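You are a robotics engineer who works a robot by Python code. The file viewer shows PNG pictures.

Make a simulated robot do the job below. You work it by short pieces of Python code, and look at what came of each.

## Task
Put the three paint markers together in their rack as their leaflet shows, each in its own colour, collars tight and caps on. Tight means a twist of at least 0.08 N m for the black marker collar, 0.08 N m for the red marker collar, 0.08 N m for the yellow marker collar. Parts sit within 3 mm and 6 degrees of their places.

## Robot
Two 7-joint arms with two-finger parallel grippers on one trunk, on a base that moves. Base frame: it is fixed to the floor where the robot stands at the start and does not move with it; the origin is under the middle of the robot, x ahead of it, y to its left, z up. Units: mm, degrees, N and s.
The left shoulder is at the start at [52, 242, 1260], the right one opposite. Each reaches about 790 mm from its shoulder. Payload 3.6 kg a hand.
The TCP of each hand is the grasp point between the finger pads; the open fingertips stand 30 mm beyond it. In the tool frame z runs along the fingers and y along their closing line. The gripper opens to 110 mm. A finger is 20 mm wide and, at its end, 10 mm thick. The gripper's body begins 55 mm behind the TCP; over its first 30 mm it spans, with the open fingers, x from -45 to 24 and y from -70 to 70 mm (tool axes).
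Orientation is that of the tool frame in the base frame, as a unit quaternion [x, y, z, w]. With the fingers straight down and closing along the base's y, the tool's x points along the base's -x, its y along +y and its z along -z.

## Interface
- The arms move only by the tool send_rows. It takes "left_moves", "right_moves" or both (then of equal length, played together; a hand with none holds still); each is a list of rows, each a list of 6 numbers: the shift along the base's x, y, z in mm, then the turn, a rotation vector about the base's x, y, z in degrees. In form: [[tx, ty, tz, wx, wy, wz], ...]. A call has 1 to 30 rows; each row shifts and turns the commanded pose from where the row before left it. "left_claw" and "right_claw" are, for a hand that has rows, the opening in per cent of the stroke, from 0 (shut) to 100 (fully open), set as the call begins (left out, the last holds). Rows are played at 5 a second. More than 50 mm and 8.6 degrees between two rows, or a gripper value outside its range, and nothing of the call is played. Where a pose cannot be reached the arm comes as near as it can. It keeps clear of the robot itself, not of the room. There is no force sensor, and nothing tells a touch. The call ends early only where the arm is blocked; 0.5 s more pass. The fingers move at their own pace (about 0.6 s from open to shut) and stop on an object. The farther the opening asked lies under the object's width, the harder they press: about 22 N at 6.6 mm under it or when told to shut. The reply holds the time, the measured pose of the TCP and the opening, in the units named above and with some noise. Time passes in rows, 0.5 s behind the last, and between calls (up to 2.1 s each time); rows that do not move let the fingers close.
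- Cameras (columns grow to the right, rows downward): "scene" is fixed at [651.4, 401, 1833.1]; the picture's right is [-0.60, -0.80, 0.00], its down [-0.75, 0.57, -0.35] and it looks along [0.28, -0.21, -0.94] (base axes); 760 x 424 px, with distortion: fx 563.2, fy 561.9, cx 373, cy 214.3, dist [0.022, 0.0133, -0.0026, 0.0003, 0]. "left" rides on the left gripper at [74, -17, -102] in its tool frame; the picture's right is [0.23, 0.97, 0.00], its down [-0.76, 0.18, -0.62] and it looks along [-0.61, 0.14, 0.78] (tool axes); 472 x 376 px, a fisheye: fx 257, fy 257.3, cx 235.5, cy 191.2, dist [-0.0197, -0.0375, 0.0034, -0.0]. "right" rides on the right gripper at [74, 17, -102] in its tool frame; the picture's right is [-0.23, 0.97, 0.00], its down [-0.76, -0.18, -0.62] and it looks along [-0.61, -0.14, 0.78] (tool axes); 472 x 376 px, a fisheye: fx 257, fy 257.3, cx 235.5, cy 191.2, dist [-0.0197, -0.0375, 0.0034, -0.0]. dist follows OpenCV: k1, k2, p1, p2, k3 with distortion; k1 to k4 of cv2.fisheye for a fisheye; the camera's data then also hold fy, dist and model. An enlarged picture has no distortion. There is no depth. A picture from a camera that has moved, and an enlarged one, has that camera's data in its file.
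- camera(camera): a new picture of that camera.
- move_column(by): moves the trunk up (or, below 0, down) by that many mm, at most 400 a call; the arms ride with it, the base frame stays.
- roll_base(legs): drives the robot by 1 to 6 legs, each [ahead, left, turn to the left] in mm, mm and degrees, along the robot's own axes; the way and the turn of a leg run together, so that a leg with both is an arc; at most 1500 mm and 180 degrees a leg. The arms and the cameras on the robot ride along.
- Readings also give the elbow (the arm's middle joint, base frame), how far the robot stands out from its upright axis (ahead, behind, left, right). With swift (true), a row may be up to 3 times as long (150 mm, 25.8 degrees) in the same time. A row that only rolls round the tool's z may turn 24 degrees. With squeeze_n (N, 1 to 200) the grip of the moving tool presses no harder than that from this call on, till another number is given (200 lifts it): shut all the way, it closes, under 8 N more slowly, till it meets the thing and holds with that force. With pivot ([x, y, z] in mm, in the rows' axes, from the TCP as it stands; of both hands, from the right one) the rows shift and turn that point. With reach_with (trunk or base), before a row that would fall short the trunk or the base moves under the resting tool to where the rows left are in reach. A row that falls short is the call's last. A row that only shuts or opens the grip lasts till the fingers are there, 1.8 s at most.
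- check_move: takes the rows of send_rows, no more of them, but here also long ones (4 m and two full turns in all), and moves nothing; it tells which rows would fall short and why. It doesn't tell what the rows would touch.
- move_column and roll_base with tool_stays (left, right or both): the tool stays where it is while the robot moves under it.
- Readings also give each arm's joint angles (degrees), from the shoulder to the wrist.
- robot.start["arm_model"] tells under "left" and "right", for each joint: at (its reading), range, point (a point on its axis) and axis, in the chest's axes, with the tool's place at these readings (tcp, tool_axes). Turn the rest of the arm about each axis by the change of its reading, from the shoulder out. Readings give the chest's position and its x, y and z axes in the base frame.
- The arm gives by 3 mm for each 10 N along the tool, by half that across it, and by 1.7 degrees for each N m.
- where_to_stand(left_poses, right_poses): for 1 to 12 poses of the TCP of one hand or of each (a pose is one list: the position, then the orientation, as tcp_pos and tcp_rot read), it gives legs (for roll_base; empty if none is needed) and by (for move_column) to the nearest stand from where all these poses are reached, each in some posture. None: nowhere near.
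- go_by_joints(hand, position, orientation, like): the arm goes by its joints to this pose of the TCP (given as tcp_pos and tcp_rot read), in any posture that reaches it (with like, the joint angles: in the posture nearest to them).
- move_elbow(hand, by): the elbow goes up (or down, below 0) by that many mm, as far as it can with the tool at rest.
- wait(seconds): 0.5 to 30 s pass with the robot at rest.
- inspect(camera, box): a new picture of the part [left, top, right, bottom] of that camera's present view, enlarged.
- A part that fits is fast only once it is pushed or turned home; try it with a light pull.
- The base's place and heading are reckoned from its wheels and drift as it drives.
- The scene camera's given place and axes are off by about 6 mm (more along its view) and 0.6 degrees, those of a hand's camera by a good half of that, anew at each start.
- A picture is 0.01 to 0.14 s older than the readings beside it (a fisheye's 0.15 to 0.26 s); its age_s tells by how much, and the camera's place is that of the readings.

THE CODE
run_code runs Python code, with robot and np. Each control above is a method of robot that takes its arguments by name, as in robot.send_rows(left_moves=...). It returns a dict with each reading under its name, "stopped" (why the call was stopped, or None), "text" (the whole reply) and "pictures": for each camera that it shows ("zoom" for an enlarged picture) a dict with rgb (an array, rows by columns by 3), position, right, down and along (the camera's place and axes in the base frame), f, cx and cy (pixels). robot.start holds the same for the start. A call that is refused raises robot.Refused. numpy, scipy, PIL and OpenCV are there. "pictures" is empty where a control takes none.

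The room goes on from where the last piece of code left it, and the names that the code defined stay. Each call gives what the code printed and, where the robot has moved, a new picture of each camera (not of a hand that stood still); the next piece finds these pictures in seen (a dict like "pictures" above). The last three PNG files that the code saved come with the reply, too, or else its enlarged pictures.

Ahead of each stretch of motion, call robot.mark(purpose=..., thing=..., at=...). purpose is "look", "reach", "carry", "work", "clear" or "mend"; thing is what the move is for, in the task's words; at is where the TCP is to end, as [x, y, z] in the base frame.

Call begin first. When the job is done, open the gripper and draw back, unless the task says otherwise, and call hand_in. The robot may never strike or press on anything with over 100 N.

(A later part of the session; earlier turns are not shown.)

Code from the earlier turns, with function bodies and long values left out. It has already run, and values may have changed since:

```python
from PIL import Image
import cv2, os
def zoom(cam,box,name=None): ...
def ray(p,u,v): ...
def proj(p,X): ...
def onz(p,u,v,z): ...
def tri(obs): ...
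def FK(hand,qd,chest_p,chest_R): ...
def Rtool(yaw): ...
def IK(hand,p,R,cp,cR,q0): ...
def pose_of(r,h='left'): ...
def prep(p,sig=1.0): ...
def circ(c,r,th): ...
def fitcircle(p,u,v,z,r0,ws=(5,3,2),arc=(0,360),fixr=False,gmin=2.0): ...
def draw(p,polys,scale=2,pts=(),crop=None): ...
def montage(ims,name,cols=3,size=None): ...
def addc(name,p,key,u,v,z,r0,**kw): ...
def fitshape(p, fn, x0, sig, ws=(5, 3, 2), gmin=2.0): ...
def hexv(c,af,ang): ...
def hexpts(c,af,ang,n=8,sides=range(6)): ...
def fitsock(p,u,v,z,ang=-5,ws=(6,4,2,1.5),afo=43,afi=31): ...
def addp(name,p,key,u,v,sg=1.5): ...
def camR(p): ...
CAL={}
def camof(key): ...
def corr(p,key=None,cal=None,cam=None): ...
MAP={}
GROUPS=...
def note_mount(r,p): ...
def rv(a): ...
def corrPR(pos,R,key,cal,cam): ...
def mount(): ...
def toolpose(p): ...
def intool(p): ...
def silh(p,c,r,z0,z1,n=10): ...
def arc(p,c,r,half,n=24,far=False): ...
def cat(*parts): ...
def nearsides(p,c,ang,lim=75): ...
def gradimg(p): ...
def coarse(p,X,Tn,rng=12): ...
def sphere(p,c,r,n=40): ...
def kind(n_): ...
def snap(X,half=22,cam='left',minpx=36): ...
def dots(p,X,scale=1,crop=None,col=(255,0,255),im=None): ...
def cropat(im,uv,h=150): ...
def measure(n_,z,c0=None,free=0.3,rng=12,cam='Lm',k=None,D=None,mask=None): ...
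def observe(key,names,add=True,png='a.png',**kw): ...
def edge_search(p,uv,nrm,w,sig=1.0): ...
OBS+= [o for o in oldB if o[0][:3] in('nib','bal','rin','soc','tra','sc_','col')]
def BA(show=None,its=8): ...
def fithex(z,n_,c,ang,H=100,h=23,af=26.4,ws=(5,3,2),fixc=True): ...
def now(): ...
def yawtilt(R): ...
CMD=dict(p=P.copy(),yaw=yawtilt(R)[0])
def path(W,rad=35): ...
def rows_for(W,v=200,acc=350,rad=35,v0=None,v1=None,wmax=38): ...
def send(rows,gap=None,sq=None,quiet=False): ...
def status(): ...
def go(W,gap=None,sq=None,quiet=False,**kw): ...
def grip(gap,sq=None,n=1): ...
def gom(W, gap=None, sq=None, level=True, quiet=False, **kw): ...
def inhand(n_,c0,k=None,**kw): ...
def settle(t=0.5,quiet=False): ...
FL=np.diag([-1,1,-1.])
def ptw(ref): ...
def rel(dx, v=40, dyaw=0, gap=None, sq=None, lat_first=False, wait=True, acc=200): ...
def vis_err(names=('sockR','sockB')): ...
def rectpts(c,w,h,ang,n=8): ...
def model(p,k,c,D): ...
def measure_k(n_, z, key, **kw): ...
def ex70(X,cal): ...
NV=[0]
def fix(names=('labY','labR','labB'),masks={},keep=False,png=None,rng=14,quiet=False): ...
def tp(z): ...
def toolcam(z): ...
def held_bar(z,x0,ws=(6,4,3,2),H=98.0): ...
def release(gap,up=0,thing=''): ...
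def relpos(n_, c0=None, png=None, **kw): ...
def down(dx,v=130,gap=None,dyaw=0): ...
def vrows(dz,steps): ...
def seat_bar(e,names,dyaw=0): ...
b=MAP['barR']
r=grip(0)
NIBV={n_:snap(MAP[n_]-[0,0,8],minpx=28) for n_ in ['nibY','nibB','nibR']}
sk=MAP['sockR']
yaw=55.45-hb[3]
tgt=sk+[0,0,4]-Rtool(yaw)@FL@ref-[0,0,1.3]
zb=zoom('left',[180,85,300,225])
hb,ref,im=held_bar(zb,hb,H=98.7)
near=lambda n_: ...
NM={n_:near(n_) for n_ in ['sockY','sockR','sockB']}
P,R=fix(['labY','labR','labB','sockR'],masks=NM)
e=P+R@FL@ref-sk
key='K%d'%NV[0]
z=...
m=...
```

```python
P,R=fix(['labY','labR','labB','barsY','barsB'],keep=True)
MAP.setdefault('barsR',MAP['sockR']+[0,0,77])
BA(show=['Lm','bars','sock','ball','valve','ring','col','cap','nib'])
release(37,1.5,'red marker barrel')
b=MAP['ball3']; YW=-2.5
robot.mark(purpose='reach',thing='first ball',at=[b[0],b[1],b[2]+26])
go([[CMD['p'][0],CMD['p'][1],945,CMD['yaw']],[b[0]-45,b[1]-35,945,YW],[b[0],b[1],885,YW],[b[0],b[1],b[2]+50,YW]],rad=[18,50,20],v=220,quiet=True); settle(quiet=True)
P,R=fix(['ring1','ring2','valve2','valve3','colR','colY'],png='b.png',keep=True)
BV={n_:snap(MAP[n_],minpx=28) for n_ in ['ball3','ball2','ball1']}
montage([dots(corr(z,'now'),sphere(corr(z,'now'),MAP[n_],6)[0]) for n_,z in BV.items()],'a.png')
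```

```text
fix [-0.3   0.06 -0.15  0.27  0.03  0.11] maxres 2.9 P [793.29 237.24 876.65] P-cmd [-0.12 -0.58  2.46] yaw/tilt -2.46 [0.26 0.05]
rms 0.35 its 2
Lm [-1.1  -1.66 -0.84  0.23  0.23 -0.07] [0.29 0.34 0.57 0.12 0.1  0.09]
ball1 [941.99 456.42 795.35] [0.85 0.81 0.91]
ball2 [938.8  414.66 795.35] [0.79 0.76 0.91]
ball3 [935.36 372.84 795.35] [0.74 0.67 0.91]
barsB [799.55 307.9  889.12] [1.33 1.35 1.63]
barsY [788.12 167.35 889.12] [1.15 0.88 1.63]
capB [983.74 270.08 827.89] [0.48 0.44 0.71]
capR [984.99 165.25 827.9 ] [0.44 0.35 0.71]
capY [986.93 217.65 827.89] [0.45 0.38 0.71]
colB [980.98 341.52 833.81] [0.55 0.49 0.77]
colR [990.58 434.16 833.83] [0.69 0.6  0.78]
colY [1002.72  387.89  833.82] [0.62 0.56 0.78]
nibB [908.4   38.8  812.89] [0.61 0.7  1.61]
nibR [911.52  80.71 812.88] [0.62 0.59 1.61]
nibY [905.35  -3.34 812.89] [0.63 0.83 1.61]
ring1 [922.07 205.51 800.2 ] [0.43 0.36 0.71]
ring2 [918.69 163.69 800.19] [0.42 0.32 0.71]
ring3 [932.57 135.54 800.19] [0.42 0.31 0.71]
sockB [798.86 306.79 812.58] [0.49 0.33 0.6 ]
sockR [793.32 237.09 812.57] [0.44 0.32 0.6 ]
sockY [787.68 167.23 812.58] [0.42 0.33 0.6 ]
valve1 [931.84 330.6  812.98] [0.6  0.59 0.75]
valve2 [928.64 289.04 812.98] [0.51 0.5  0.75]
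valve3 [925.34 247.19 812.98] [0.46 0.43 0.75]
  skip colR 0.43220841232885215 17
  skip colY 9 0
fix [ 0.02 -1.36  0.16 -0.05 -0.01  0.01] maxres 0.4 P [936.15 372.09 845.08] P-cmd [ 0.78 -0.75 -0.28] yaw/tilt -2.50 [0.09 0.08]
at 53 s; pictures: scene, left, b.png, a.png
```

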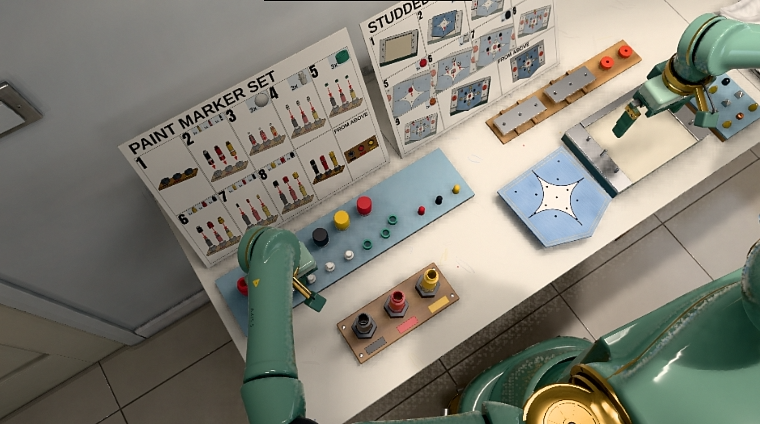

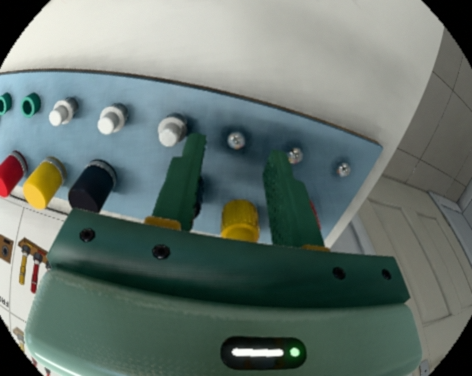

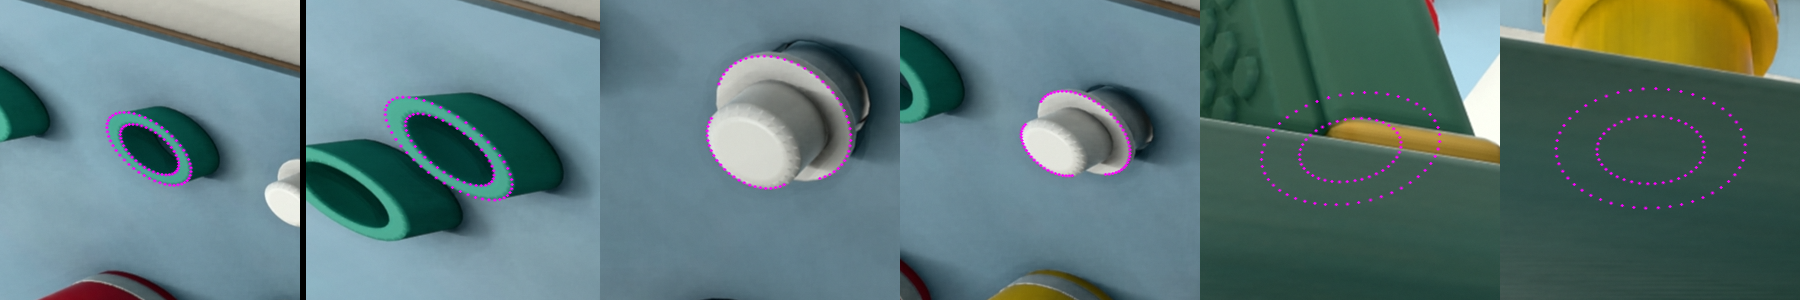

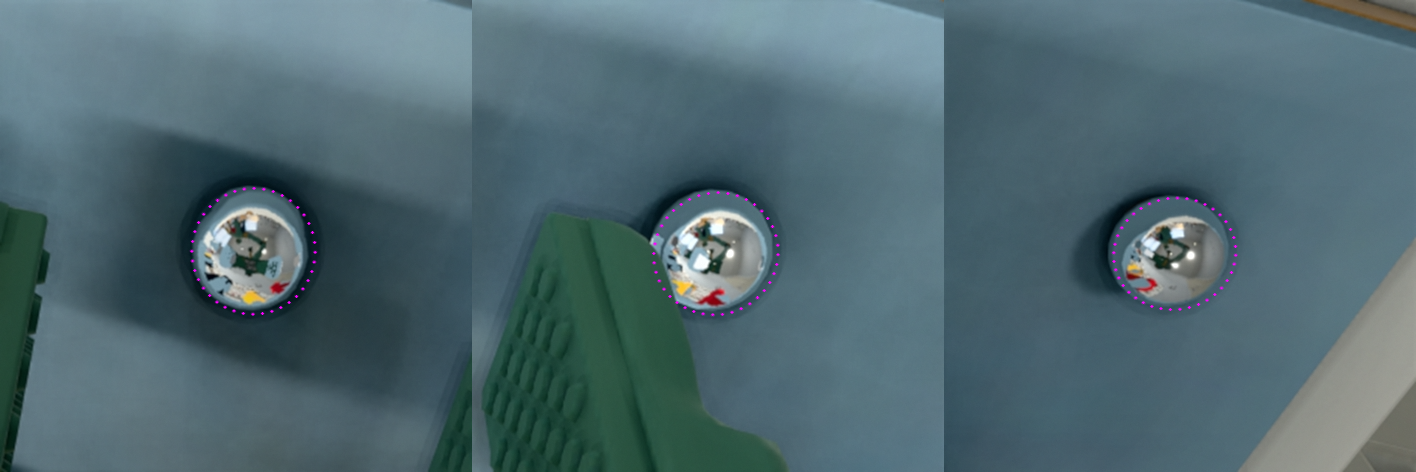

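```python
key='K%d'%NV[0]
for n_,z in BV.items():
    p=corr(z,'now'); uv=proj(p,MAP[n_])[0]+[-3.5,-2]; OBS.append([n_,z,key,*uv,1.5])
z=snap(MAP['valve1']); m=measure_k('valve1',z,'now',free=0.3,mask=lambda X:X[:,1]<MAP['valve1'][1]+4); print(m['d'],m['D'],m['res'])
VALV=[z,snap(MAP['valve2']),snap(MAP['valve3'])]
b=onz(corr(BV['ball3'],'now'),*OBS[-3][3:5],MAP['ball3'][2]); print(b)
down(np.array([b[0],b[1],822.5])-P,v=80,gap=22)
r=grip(0)
def held_ball(png='a.png',c0=(0,0,-27)):
    z=zoom('left',[205,120,275,190]); p=toolcam(z)
    Image.fromarray(dots(p,sphere(p,np.array(c0,float),6)[0])).save(png); return z
zb=held_ball()
```

```text
[0.22 0.16 0.  ] [ 9.08  5.8  10.88] 0.21531662037111296
[935.21 372.46 795.35]
t 55.1 P [934.92 373.35 823.91] P-cmd [0.49 0.13 1.13] yaw -2.44 (0.06) tilt [0.05 0.08] gap 10.6 j7 54.1 read-P [-0.02 -0.25  0.09]
at 55 s; pictures: scene, left, a.png
```

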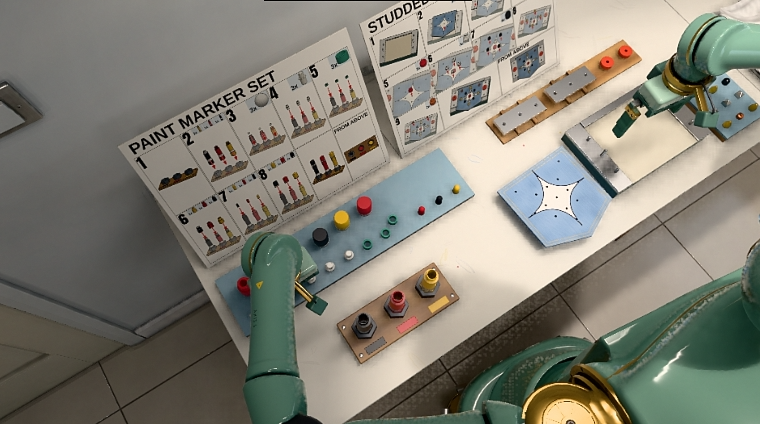

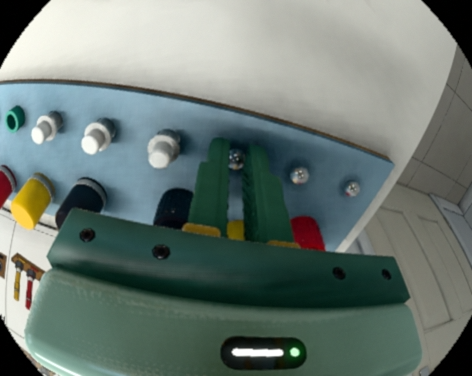

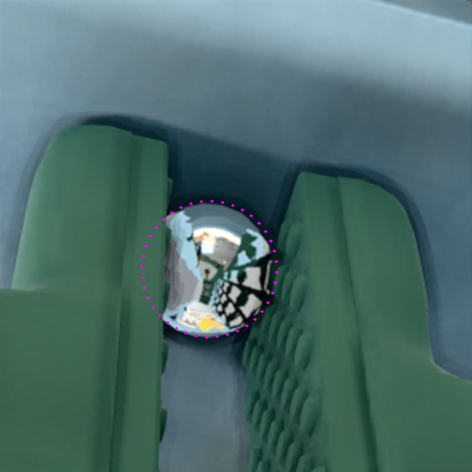

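```python
P,R=fix(['ring1','valve1','valve2','valve3'],keep=True)
VAL2=[snap(MAP[n_]-[0,0,10],minpx=30) for n_ in ['valve1','valve2','valve3']]; VAL2K=CAL['now'].copy()
montage([z['rgb'] for z in VAL2],'b.png')
def carry(t,zt=945,v=200,gap=None,yaw=None,v1=(6,40),rad=(60,16)):
    # up, across and down in one flowing path; t is the TCP's aim
    yaw=CMD['yaw'] if yaw is None else yaw; p0=CMD['p']
    go([[p0[0],p0[1],zt,CMD['yaw']],[t[0],t[1],zt,yaw],[*t,yaw]],rad=list(rad),v=v,v1=v1,v0=(6,60),gap=gap,quiet=True); settle(quiet=True)
b=MAP['sockB']
robot.mark(purpose='carry',thing='first ball',at=[b[0],b[1],921])
carry([b[0],b[1]+0.5,922.5])
P,R=fix(['labY','labR','labB','barsY'],keep=True)
zb=zoom('left',[195,110,285,200]); p=corr(zb,'now')
mk=lambda X:(np.abs(X[:,1]-MAP['sockB'][1])<4.5)|(X[:,0]<MAP['sockB'][0]-9)
m=measure_k('barsB',zb,'now',free=0.05,mask=mk); print(m['C'],m['res'],m['n'],m['N'],'ball',P+R@FL@[0.3,0,-27.5])
Image.fromarray(dots(p,np.vstack([sphere(p,P+R@FL@[0.3,0,-27.5],6)[0],model(p,'bar',m['C'],m['D'])[0]]),1.5)).save('a.png')
```

```text
fix [-0.37 -1.05 -0.98 -0.01  0.05 -0.01] maxres 0.4 P [934.48 372.26 822.87] P-cmd [ 0.04 -0.96  0.09] yaw/tilt -2.45 [0.04 0.12]
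fix [ 0.81 -0.21 -1.19 -0.05  0.03  0.05] maxres 1.3 P [798.63 307.33 924.51] P-cmd [-0.23  0.04  2.01] yaw/tilt -2.53 [-0.   -0.07]
[799.01 307.57 889.12] 0.3225357614018233 30 40 ball [798.97 307.31 897.01]
at 58 s; pictures: scene, left, b.png, a.png
```

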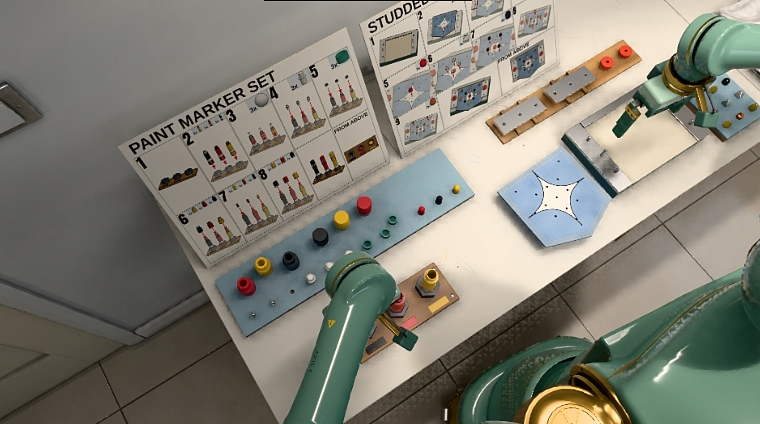

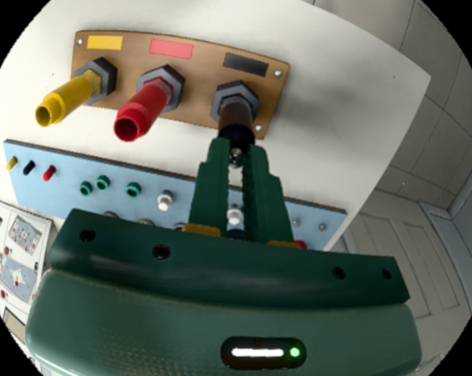

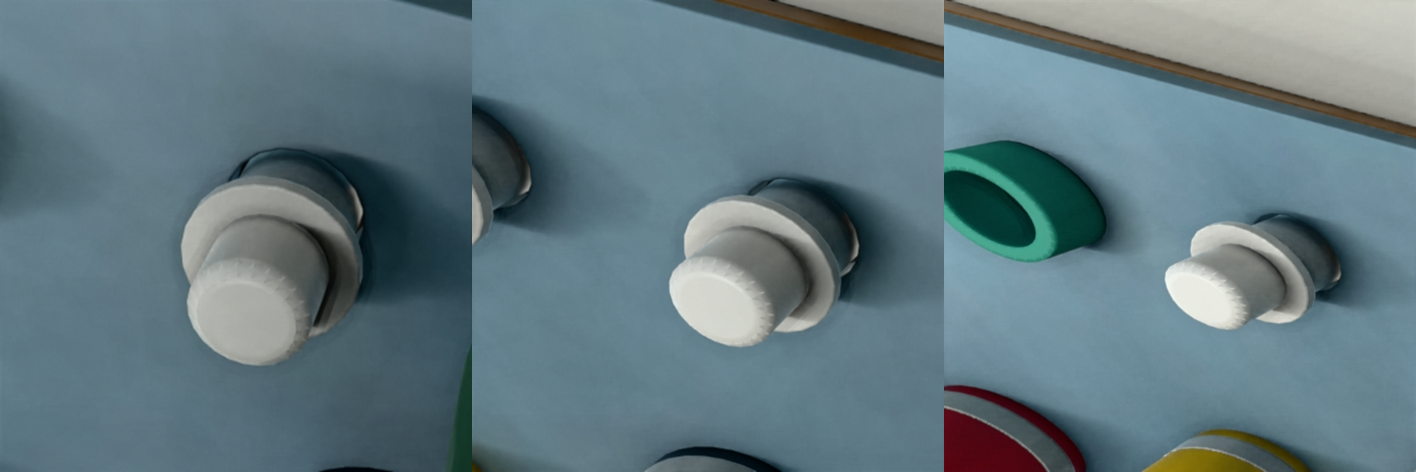

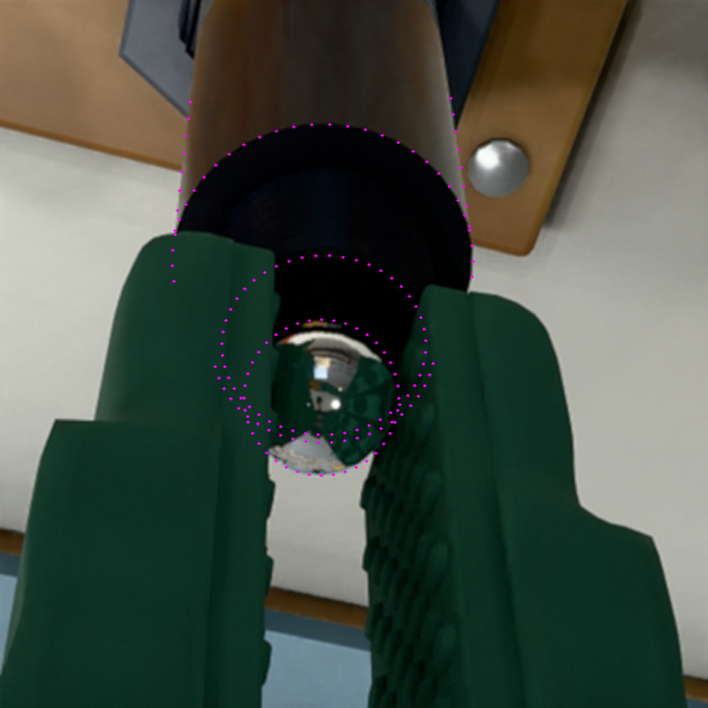

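```python
send(vrows(-4,[2.5,1.5])+[[0.]*6],quiet=True)
release(22,0,'first ball'); 
zc=zoom('left',[195,110,285,200],'b.png')
def reach(t,zt=None,v=220,gap=None,yaw=None,rad=(12,60)):
    yaw=CMD['yaw'] if yaw is None else yaw; p0=CMD['p']; zt=zt or p0[2]+16
    go([[p0[0],p0[1],zt,CMD['yaw']],[t[0],t[1],zt,yaw],[*t,yaw]],rad=list(rad),v=v,gap=gap,quiet=True); settle(quiet=True)
b=MAP['ball2']
robot.mark(purpose='reach',thing='second ball',at=[b[0],b[1],822.5])
reach([b[0]-0.3,b[1]+0.3,842])
P,R=fix(['valve1','valve2','valve3'],keep=True)
z=snap(b,minpx=28); p=corr(z,'now'); Image.fromarray(dots(p,sphere(p,b,6)[0])).save('a.png')
zs=zoom('scene',[345,262,450,345],'c.png')
```

```text
fix [ 0.16 -1.23 -0.41 -0.02  0.    0.03] maxres 0.7 P [938.88 413.35 841.95] P-cmd [ 0.37 -1.61 -0.05] yaw/tilt -2.55 [-0.02 -0.13]
at 62 s; pictures: scene, left, b.png, a.png, c.png
```

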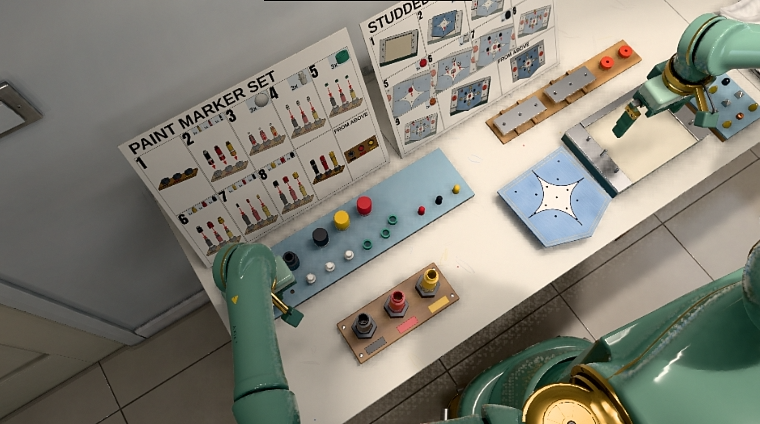

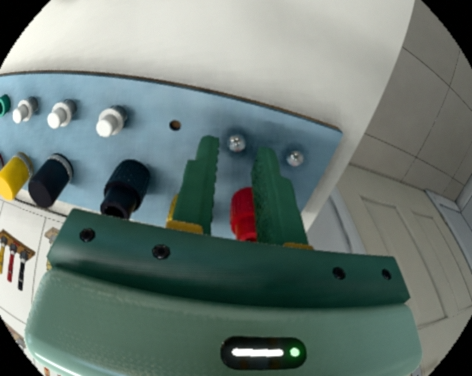

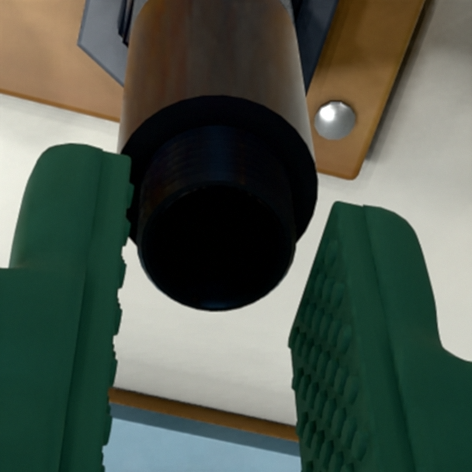

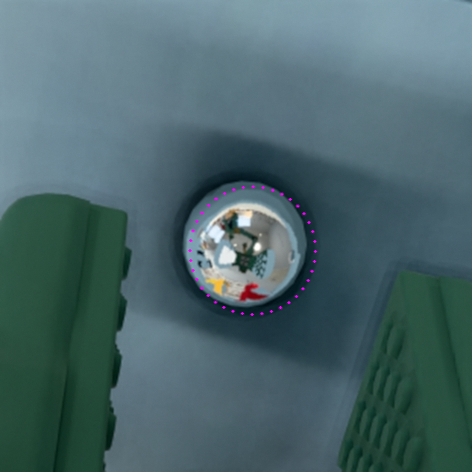

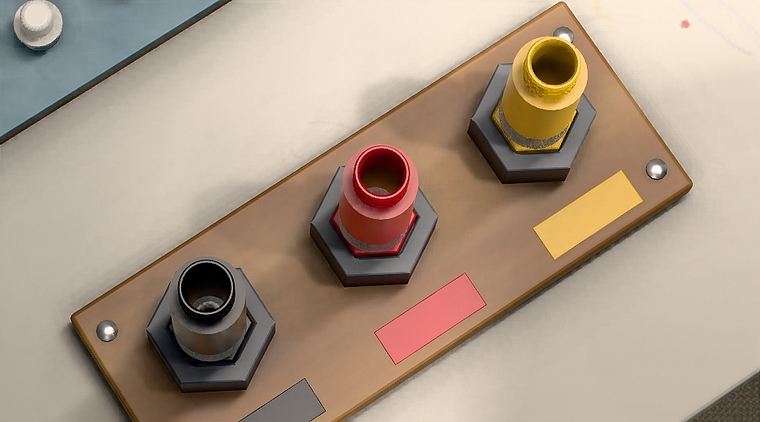

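```python
for n_ in ['barsY','barsR','barsB']:
    m=measure(n_,zs,cam='S',free=0.2); print(n_,m['C'],m['res']); OBS.append([n_,zs,'S',*m['uv'],0.8])
MAP['barsR']=np.array([793.6,237.5,889.2])
OBS.append(['ball2',z,'K%d'%NV[0],246,244,1.5])
b=onz(p,246,244,795.4); print(b)
down(np.array([b[0],b[1],822.5])-P,v=80)
r=grip(0); assert 9<r['left_finger_gap']<12.5
b=MAP['barsR']
robot.mark(purpose='carry',thing='second ball',at=[b[0],b[1],921])
carry([b[0],b[1]+0.3,921.5])
P,R=fix(['labY','labR','labB','barsY','barsB'],keep=True)
def ball_check(n_):
    zb=zoom('left',[195,110,285,200]); p=corr(zb,'now')
    mk=lambda X:(np.abs(X[:,1]-MAP[n_][1])<4.5)&(X[:,0]<MAP[n_][0])|(X[:,0]<MAP[n_][0]-9)
    m=measure_k(n_,zb,'now',free=0.05,mask=mk); B=P+R@FL@[0.2,0,-27.5]; print(m['C'],m['res'],m['n'],m['N'],'ball',B)
    Image.fromarray(dots(p,np.vstack([sphere(p,B,6)[0],model(p,'bar',m['C'],m['D'])[0]]),1)).save('a.png'); return m['C']-B
e=ball_check('barsR')
```

```text
barsY [787.95 167.41 889.12] 0.16726673599932793
barsR [793.76 237.23 889.59] 0.1147800599183807
barsB [798.71 307.24 889.12] 0.3583838629410072
[938.21 413.95 795.4 ]
t 63.8 P [938.47 415.31 824.2 ] P-cmd [ 0.64 -0.25  1.65] yaw -2.53 (-0.03) tilt [0.05 0.01] gap 10.4 j7 45.7 read-P [-0.07 -0.21 -0.3 ]
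  skip barsY 0.5711192152271833 62
fix [ 1.76  0.31  0.91  0.05 -0.06  0.03] maxres 0.6 P [793.5  238.51 922.88] P-cmd [-0.1   0.71  1.38] yaw/tilt -2.56 [0.06 0.03]
[794.06 237.41 889.2 ] 0.35102654916336834 23 23 ball [793.69 238.53 895.38]
at 67 s; pictures: scene, left, a.png
```

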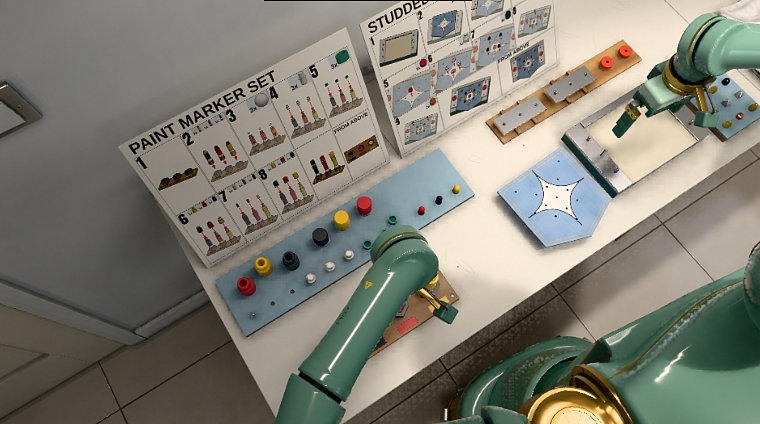

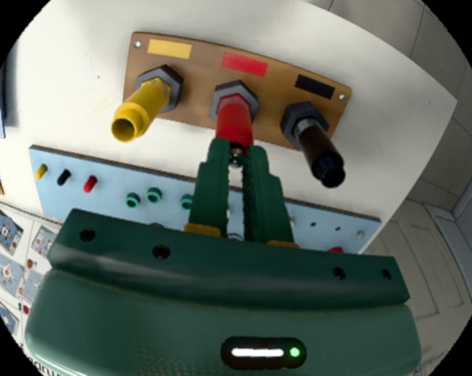

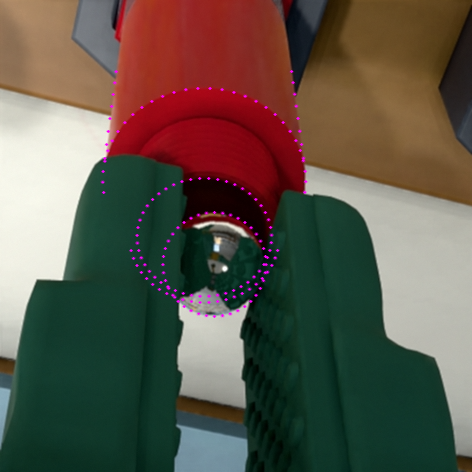

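```python
send([[float(e[0]),float(e[1]),-1.2,0,0,0],[0,0,-1.2,0,0,0],[0.]*6],quiet=True)
release(22,0,'second ball')
zc=zoom('left',[195,110,285,200],'b.png')
b=MAP['ball1']
robot.mark(purpose='reach',thing='third ball',at=[b[0],b[1],822.5])
reach([b[0]-0.8,b[1]+0.6,842])
P,R=fix(['valve1','valve2','valve3'],keep=True)
z=snap(b,minpx=28); p=corr(z,'now'); Image.fromarray(dots(p,sphere(p,b,6)[0])).save('a.png'); print(proj(p,b))
zs=zoom('scene',[345,262,450,345],'c.png')
```

```text
fix [ 0.42 -1.3  -0.49  0.04 -0.02  0.09] maxres 1.9 P [940.84 455.77 842.68] P-cmd [-0.35 -1.25  0.68] yaw/tilt -2.52 [0.07 0.04]
[[249.29 244.54]]
at 71 s; pictures: scene, left, b.png, a.png, c.png
```

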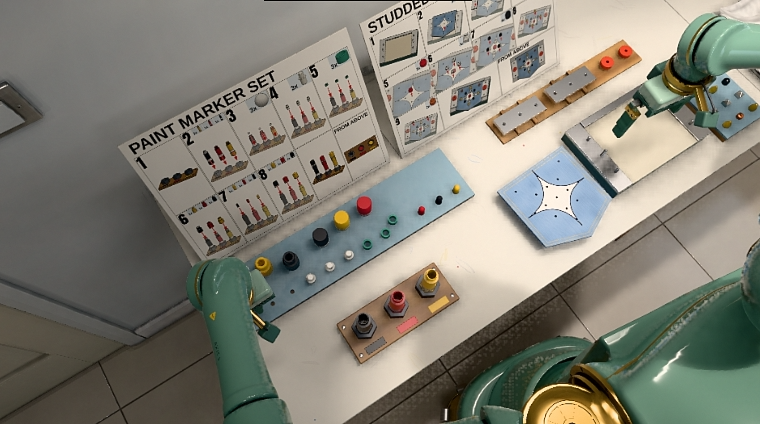

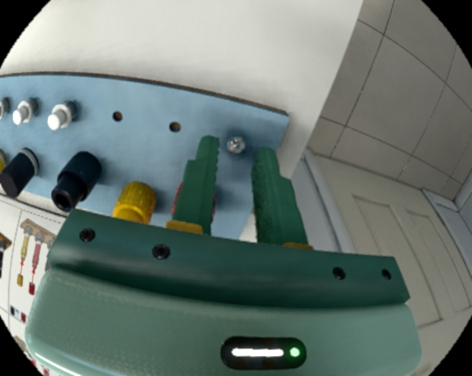

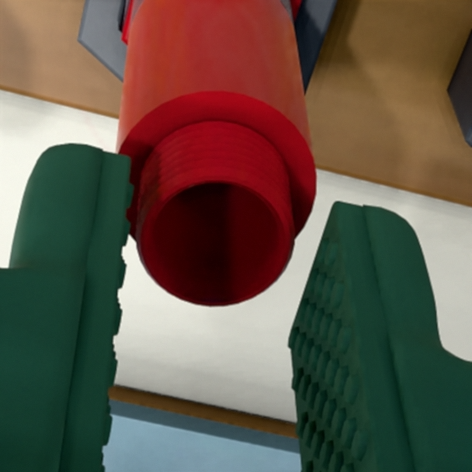

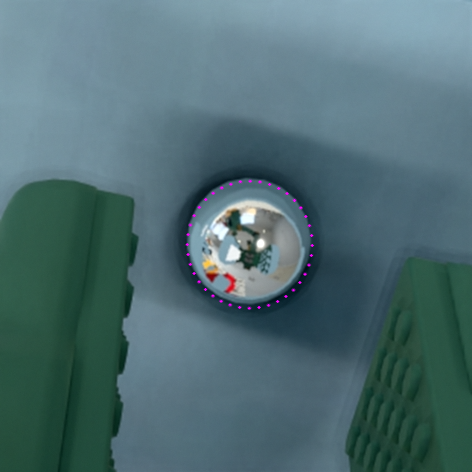

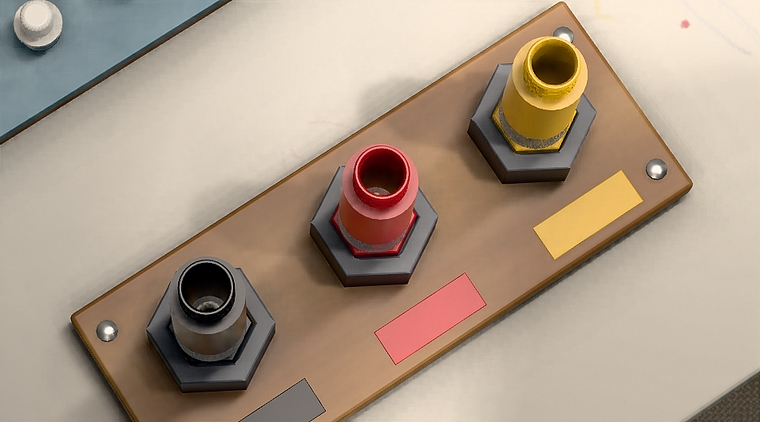

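```python
OBS.append(['ball1',z,'K%d'%NV[0],249,242,1.5])
b=onz(p,249,242,795.4); print(b)
down(np.array([b[0],b[1],822.3])-P,v=80)
r=grip(0); assert 9<r['left_finger_gap']<12.5
b=MAP['barsY']
robot.mark(purpose='carry',thing='third ball',at=[b[0],b[1],921])
carry([b[0],b[1]-0.5,921.5])
P,R=fix(['labY','labR','labB','barsR','barsB'],keep=True)
e=ball_check('barsY')
```

```text
[941.7  456.34 795.4 ]
t 73.1 P [941.21 456.68 822.03] P-cmd [-0.83 -0.91  0.41] yaw -2.58 (-0.08) tilt [-0.05  0.05] gap 10.3 j7 37.0 read-P [0.39 1.02 1.77]
fix [ 0.11 -1.07 -0.24  0.09 -0.14 -0.06] maxres 3.6 P [788.12 165.97 922.66] P-cmd [ 0.   -0.88  1.16] yaw/tilt -2.55 [ 0.18 -0.12]
[787.81 167.8  889.12] 0.3423239466415352 23 23 ball [788.37 166.04 895.16]
at 77 s; pictures: scene, left, a.png
```

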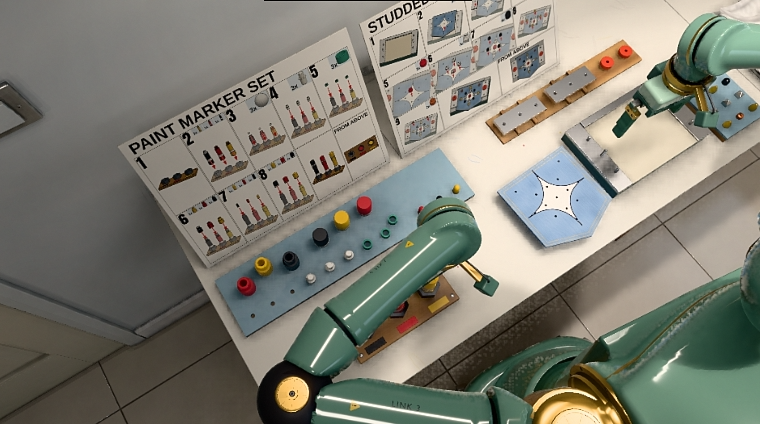

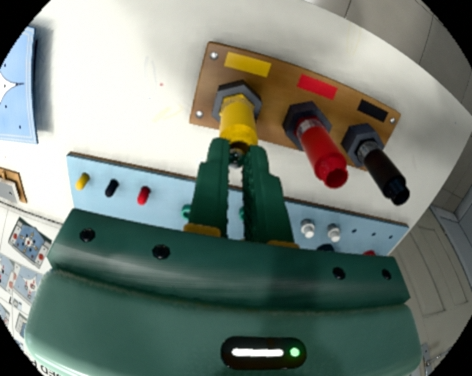

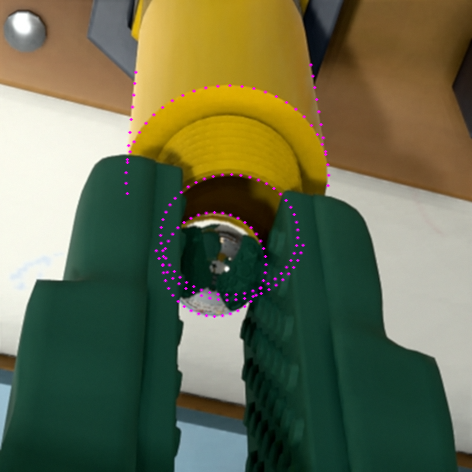

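```python
send([[float(e[0]),float(e[1]),-1.0,0,0,0],[0,0,-1.3,0,0,0],[0.]*6],quiet=True)
release(22,0,'third ball')
zc=zoom('left',[195,110,285,200],'b.png')
P,R=fix(['labY','labR','labB','barsR','barsB'],keep=True)
BA(show=['Lm','bars','sock','valve','ring'])
b=MAP['valve3']
robot.mark(purpose='reach',thing='first valve',at=[b[0],b[1],833.5])
reach([b[0]-0.3,b[1]+0.5,853])
P,R=fix(['valve1','valve2','valve3','ring1','ring2','ring3'],keep=True,png='a.png')
zs=zoom('scene',[395,255,460,310],'c.png')
```

```text
fix [-0.21 -0.21 -0.57  0.07 -0.06 -0.03] maxres 2.5 P [787.58 168.12 920.57] P-cmd [ 0.03 -0.49  1.37] yaw/tilt -2.58 [ 0.09 -0.17]
rms 0.35 its 3
Lm [-1.31 -1.83 -0.84  0.17  0.31 -0.07] [0.22 0.32 0.57 0.11 0.06 0.07]
barsB [798.63 307.49 889.78] [0.4  0.32 0.6 ]
barsR [793.55 237.68 889.79] [0.38 0.29 0.6 ]
barsY [787.38 167.89 889.76] [0.39 0.29 0.6 ]
ring1 [922.07 205.86 800.  ] [0.38 0.28 0.6 ]
ring2 [918.71 163.97 799.98] [0.38 0.27 0.61]
ring3 [932.62 135.78 799.98] [0.39 0.27 0.61]
sockB [798.65 307.06 812.52] [0.39 0.26 0.57]
sockR [793.14 237.33 812.49] [0.38 0.26 0.57]
sockY [787.55 167.5  812.49] [0.39 0.26 0.58]
valve1 [932.05 331.45 812.75] [0.39 0.28 0.59]
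valve2 [928.68 289.6  812.78] [0.38 0.28 0.59]
valve3 [925.35 247.66 812.76] [0.37 0.29 0.58]
fix [ 1.04 -0.49 -0.61  0.08 -0.06  0.02] maxres 1.3 P [924.66 248.21 853.34] P-cmd [-0.38  0.05  0.34] yaw/tilt -2.53 [ 0.04 -0.19]
at 81 s; pictures: scene, left, b.png, a.png, c.png
```

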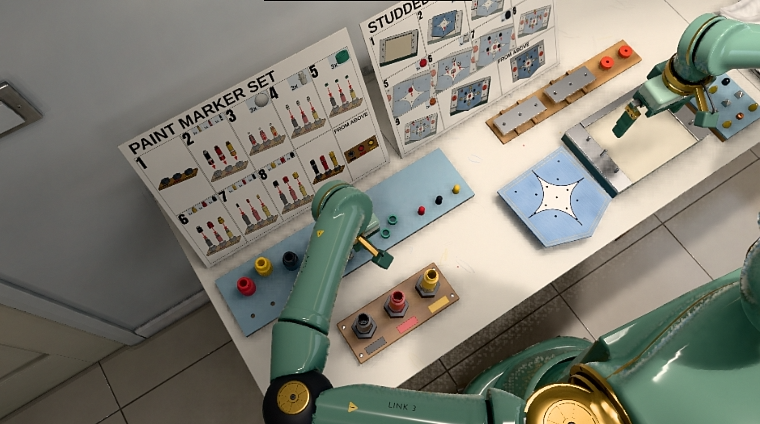

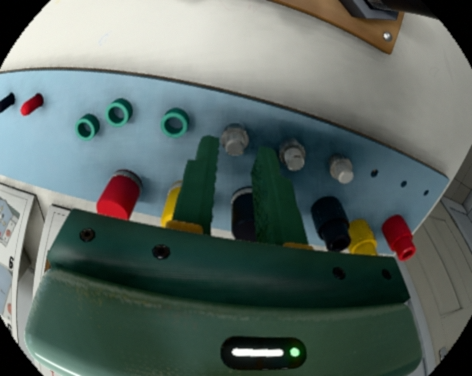

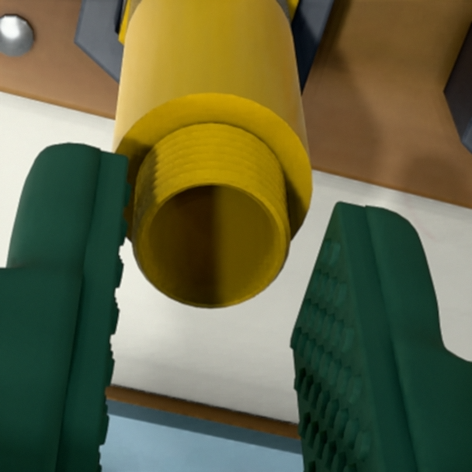

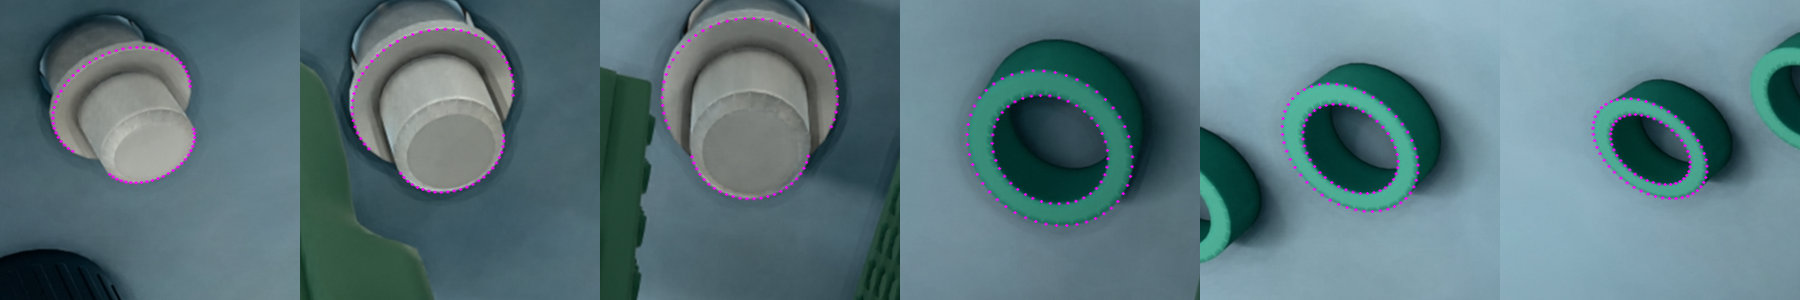

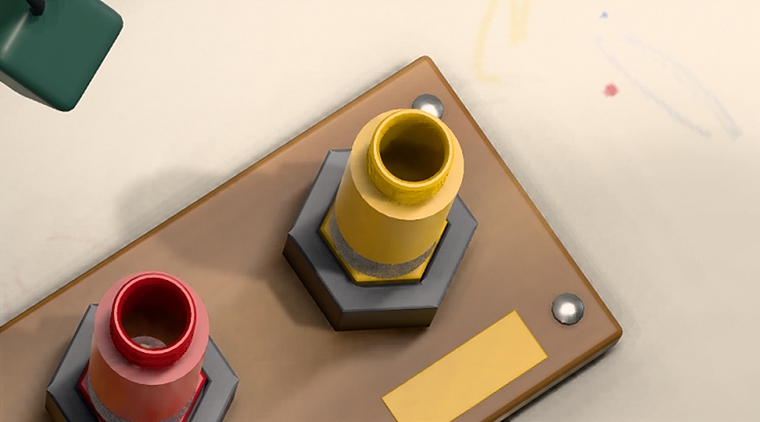

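```python
m=measure_k('valve3',snap(MAP['valve3']),'now',free=0.3); print(m['C'],m['D'])
down(np.array([m['C'][0],m['C'][1],833.3])-P,v=80)
r=grip(0); assert 9<r['left_finger_gap']<12.5
settle(quiet=True)
P,R=fix(['valve1','valve2','ring1','ring2','ring3'],keep=True)
print('top in tool',FL@R.T@(m['C']-P))
zv0=zoom('left',[200,110,275,190],'b.png')
b=MAP['barsY']
robot.mark(purpose='carry',thing='first valve',at=[b[0],b[1],923])
carry([b[0],b[1],945],zt=965)
P,R=fix(['labY','labR','labB','barsR','barsB'],keep=True)
zv=zoom('left',[195,95,280,190],'a.png')
```

```text
[925.35 247.74 812.76] [ 9.14  5.95 10.53]
t 82.6 P [926.2  248.25 833.33] P-cmd [0.47 0.56 0.37] yaw -2.48 (0.02) tilt [ 0.03 -0.01] gap 10.6 j7 77.6 read-P [-0.6  -0.65  0.97]
fix [-0.18 -0.84  0.41  0.03 -0.   -0.02] maxres 1.1 P [926.03 247.41 833.74] P-cmd [ 0.3  -0.28  0.79] yaw/tilt -2.51 [ 0.05 -0.01]
top in tool [ -0.7    0.28 -20.99]
fix [-0.91  0.83 -0.49  0.09  0.06  0.09] maxres 0.4 P [787.27 167.79 946.72] P-cmd [-0.11 -0.1   1.72] yaw/tilt -2.51 [0.06 0.  ]
at 86 s; pictures: scene, left, b.png, a.png
```

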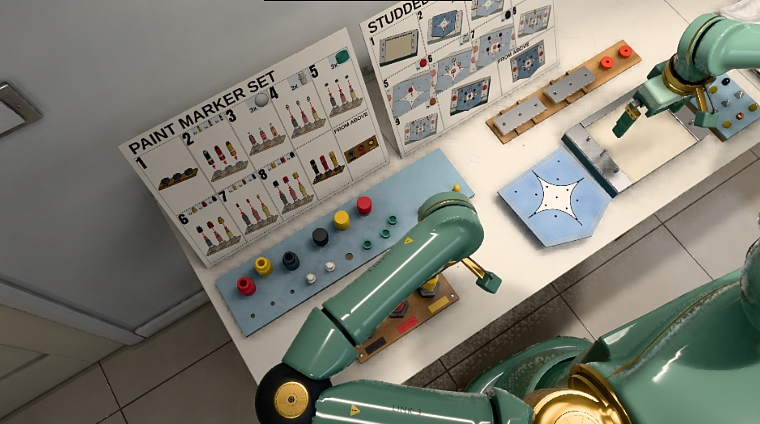

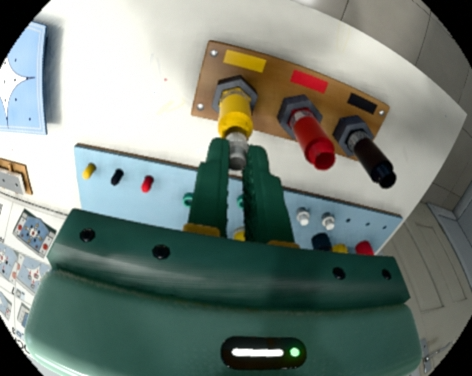

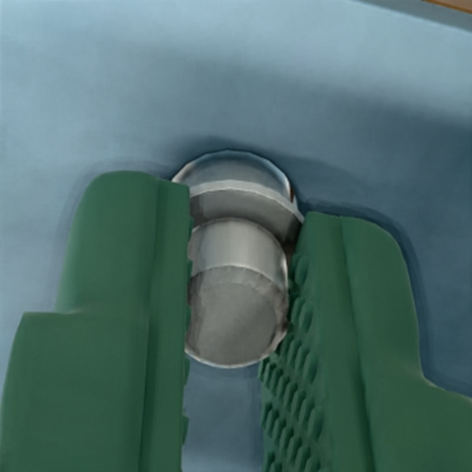

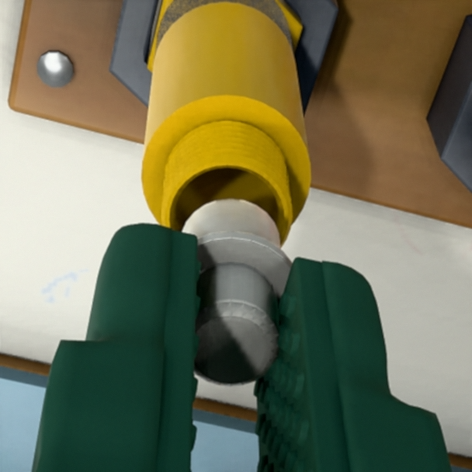

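```python
def fingermask(p,gap):
    # True for points (frame F) whose line of sight is not cut by a finger
    o=np.array(p['position'])
    def ok(X):
        t=np.linspace(0.02,0.995,200)[None,:,None]; Q=X[:,None,:]*(1-t)+o*t; Q=Q[:,::-1]
        Q=X[:,None,:]+(o-X)[:,None,:]*np.linspace(0.003,0.45,120)[None,:,None]
        ins=(np.abs(Q[...,0])<10.4)&(Q[...,2]>-30.4)&(np.abs(Q[...,1])>gap/2-0.3)&(np.abs(Q[...,1])<gap/2+np.where(Q[...,2]>-3,14.5,10.3))
        return ~ins.any(1)
    return ok
def fit_held(z,prof,c0,dims,dsig,gap,sig=(1,1,.5,.7,.7),ws=(5,3,2),scale=1.5):
    # prof(pp,dims)-> points,tangents about an origin at the part's top centre
    p=toolcam(z); c0=np.array(c0,float); x0=np.r_[c0,np.zeros(5-len(c0)),dims]
    def full(x):
        X,Tn=prof(dict(position=p['position']-x[:3]),x[5:]); Rt=rv(np.array([x[3],x[4],0])); return X@Rt.T+x[:3],Tn@Rt.T
    mk=fingermask(p,gap)(full(x0)[0]); fn=lambda x:tuple(a[mk] for a in full(x))
    x,res,nn=fitshape(p,fn,x0,np.r_[sig,dsig],ws=ws)
    print('held',x,'res %.2f n %d/%d'%(res,nn,mk.sum())); return x,dots(p,fn(x)[0],scale)
def at(x,h): return x[:3]+rv(np.array([x[3],x[4],0]))@[0,0,-h]
O=np.zeros(3); dn=lambda h:np.array([0,0,-h],float)
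def valve_prof(pp,D):
    rb,L,hf,tf=D
    return cat(arc(pp,dn(0.9),5.85,70,24,far=True),arc(pp,dn(hf),6.0,60,20),arc(pp,dn(hf),9.15,80,36),arc(pp,dn(hf+tf),9.15,70,30),arc(pp,dn(L),rb,85,40))
p=toolcam(zv)
for uv in [(238,200),(238,231),(238,237),(238,264),(238,301),(238,384)]:
    o,dd=ray(p,*uv); print(uv,[round(float(-21-(o+dd*((-0.7-r_)-o[0])/dd[0])[2]),1) for r_ in (9.15,7.5,6,-6)])
hv,im=fit_held(zv,valve_prof,[-0.7,0.2,-21],[7.3,23,10.6,1.6],[.5,2,.5,.5],10.6); Image.fromarray(im).save('a.png')
```

```text
(238, 200) [21.0, 24.7, 28.0, 54.3]
(238, 231) [12.3, 15.7, 18.8, 43.5]
(238, 237) [10.7, 14.0, 17.1, 41.5]
(238, 264) [3.8, 6.9, 9.8, 33.0]
(238, 301) [-4.9, -2.0, 0.7, 22.3]
(238, 384) [-21.6, -19.1, -16.8, 1.7]
held [ -0.65   0.25 -21.1   -0.42   0.02   7.09  25.61  10.28   0.4 ] res 0.57 n 83/88
at 86 s; pictures: a.png
```

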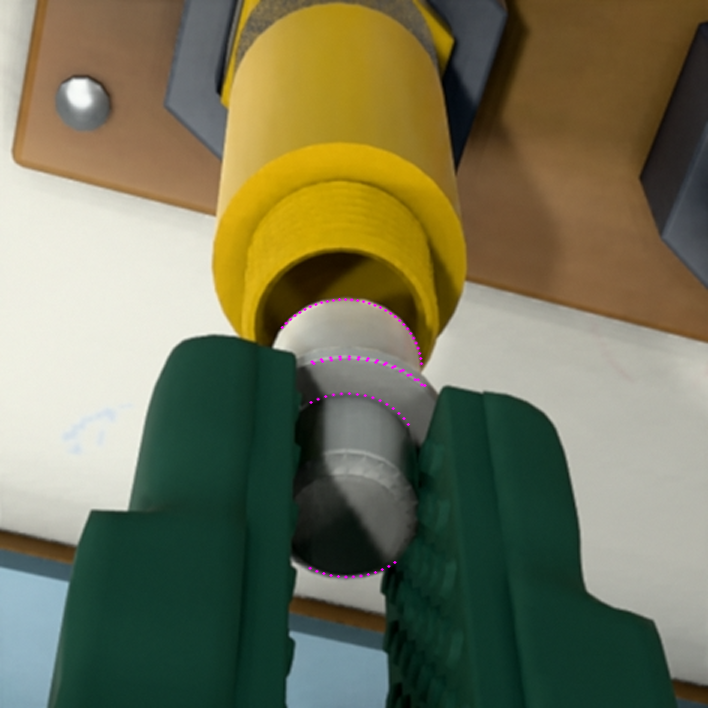

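```python
def bar_seen(n_,z,gap,rocc=9.5,ztop=None):
    # the barrel's top in this picture, from the edges that the fingers and the held part leave free
    p=corr(z,'now'); P,R=tp(z); F=R@FL; fm=fingermask(toolcam(z),gap)
    def mk(X): return fm((X-P)@F)&((X[:,0]<MAP[n_][0]-3.5)|(X[:,2]<MAP[n_][2]-10))
    m=measure_k(n_,z,'now',free=0.05,mask=mk); print(n_,m['C'],'d',m['d'][:2],'res %.2f n %d/%d'%(m['res'],m['n'],m['N'])); return m
m=bar_seen('barsY',zv,10.6)
foot=np.array([-0.65,0.1,-21-26.8])
e=m['C']-(P+R@FL@foot); print('e',e)
z0=P[2]-CMD['p'][2]
send([[float(e[0]),float(e[1]),-2.5,0,0,0],[0,0,-3.5,0,0,0],[0,0,-3,0,0,0],[0,0,-3,0,0,0],[0,0,-3,0,0,0]],quiet=True)
P1,_,_=now(); print('give',P1[2]-CMD['p'][2]-z0)
if P1[2]-CMD['p'][2]-z0<2.2:
    send(vrows(923.4-3.0-z0-CMD['p'][2],[3,4,3,2,1]),quiet=True)
settle(quiet=True)
P,R=fix(['labY','labR','labB','barsR','barsB'])
zv2=zoom('left',[195,95,280,190],'a.png')
```

```text
barsY [787.53 167.88 889.76] d [ 0.14 -0.01] res 0.27 n 60/63
e [ 0.9  -0.09 -9.16]
give 0.8870464092808561
fix [ 0.76  0.32  0.42  0.09 -0.04 -0.04] maxres 0.5 P [788.62 167.45 923.25] P-cmd [ 0.33 -0.36  4.57] yaw/tilt -2.52 [ 0.05 -0.09]
at 89 s; pictures: scene, left, a.png
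```

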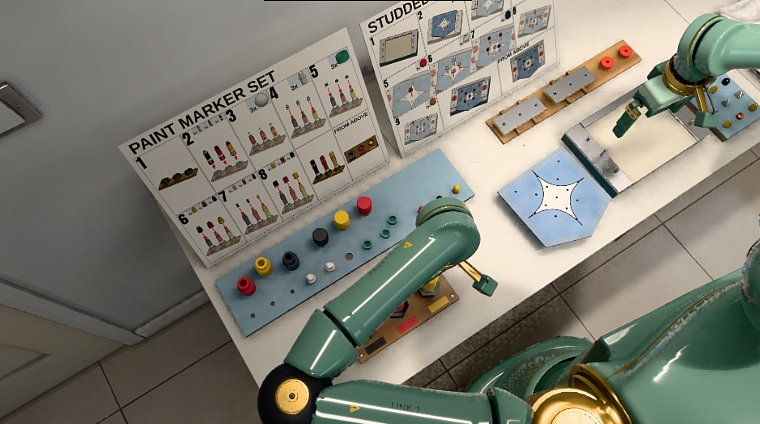

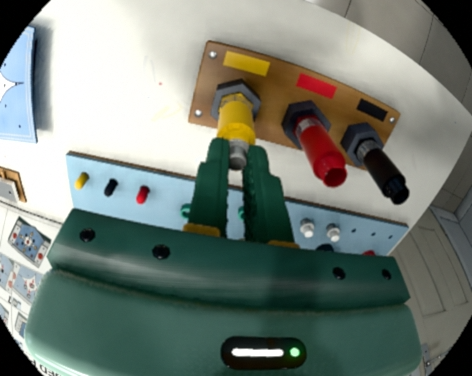

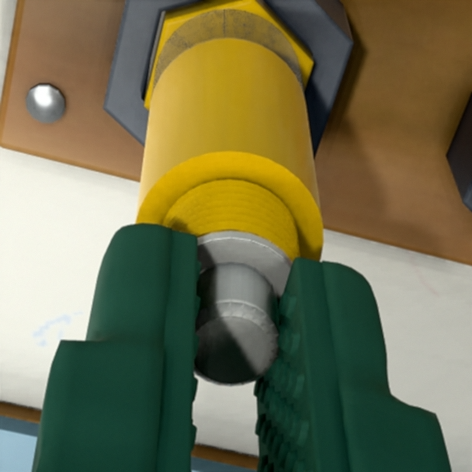

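```python
robot.mark(purpose='work',thing='first valve',at=[float(v) for v in P+[0,0,3]])
send(vrows(6,[3,2,1]),quiet=True); settle(quiet=True)
P,R=fix(['labY','labR','labB','barsR','barsB'])
zv3=zoom('left',[195,95,280,190])
m=bar_seen('barsY',zv3,10.6)
montage([cv2.resize(z['rgb'][60:400,110:360],None,fx=2,fy=2,interpolation=cv2.INTER_CUBIC) for z in (zv2,zv3)],'a.png',cols=2)
```

```text
fix [-0.64 -0.38  1.66  0.06  0.01 -0.01] maxres 0.9 P [788.28 167.25 926.01] P-cmd [-0.   -0.55  1.33] yaw/tilt -2.50 [ 0.09 -0.02]
barsY [787.49 167.91 889.76] d [0.11 0.02] res 0.29 n 53/54
at 90 s; pictures: scene, a.png
```

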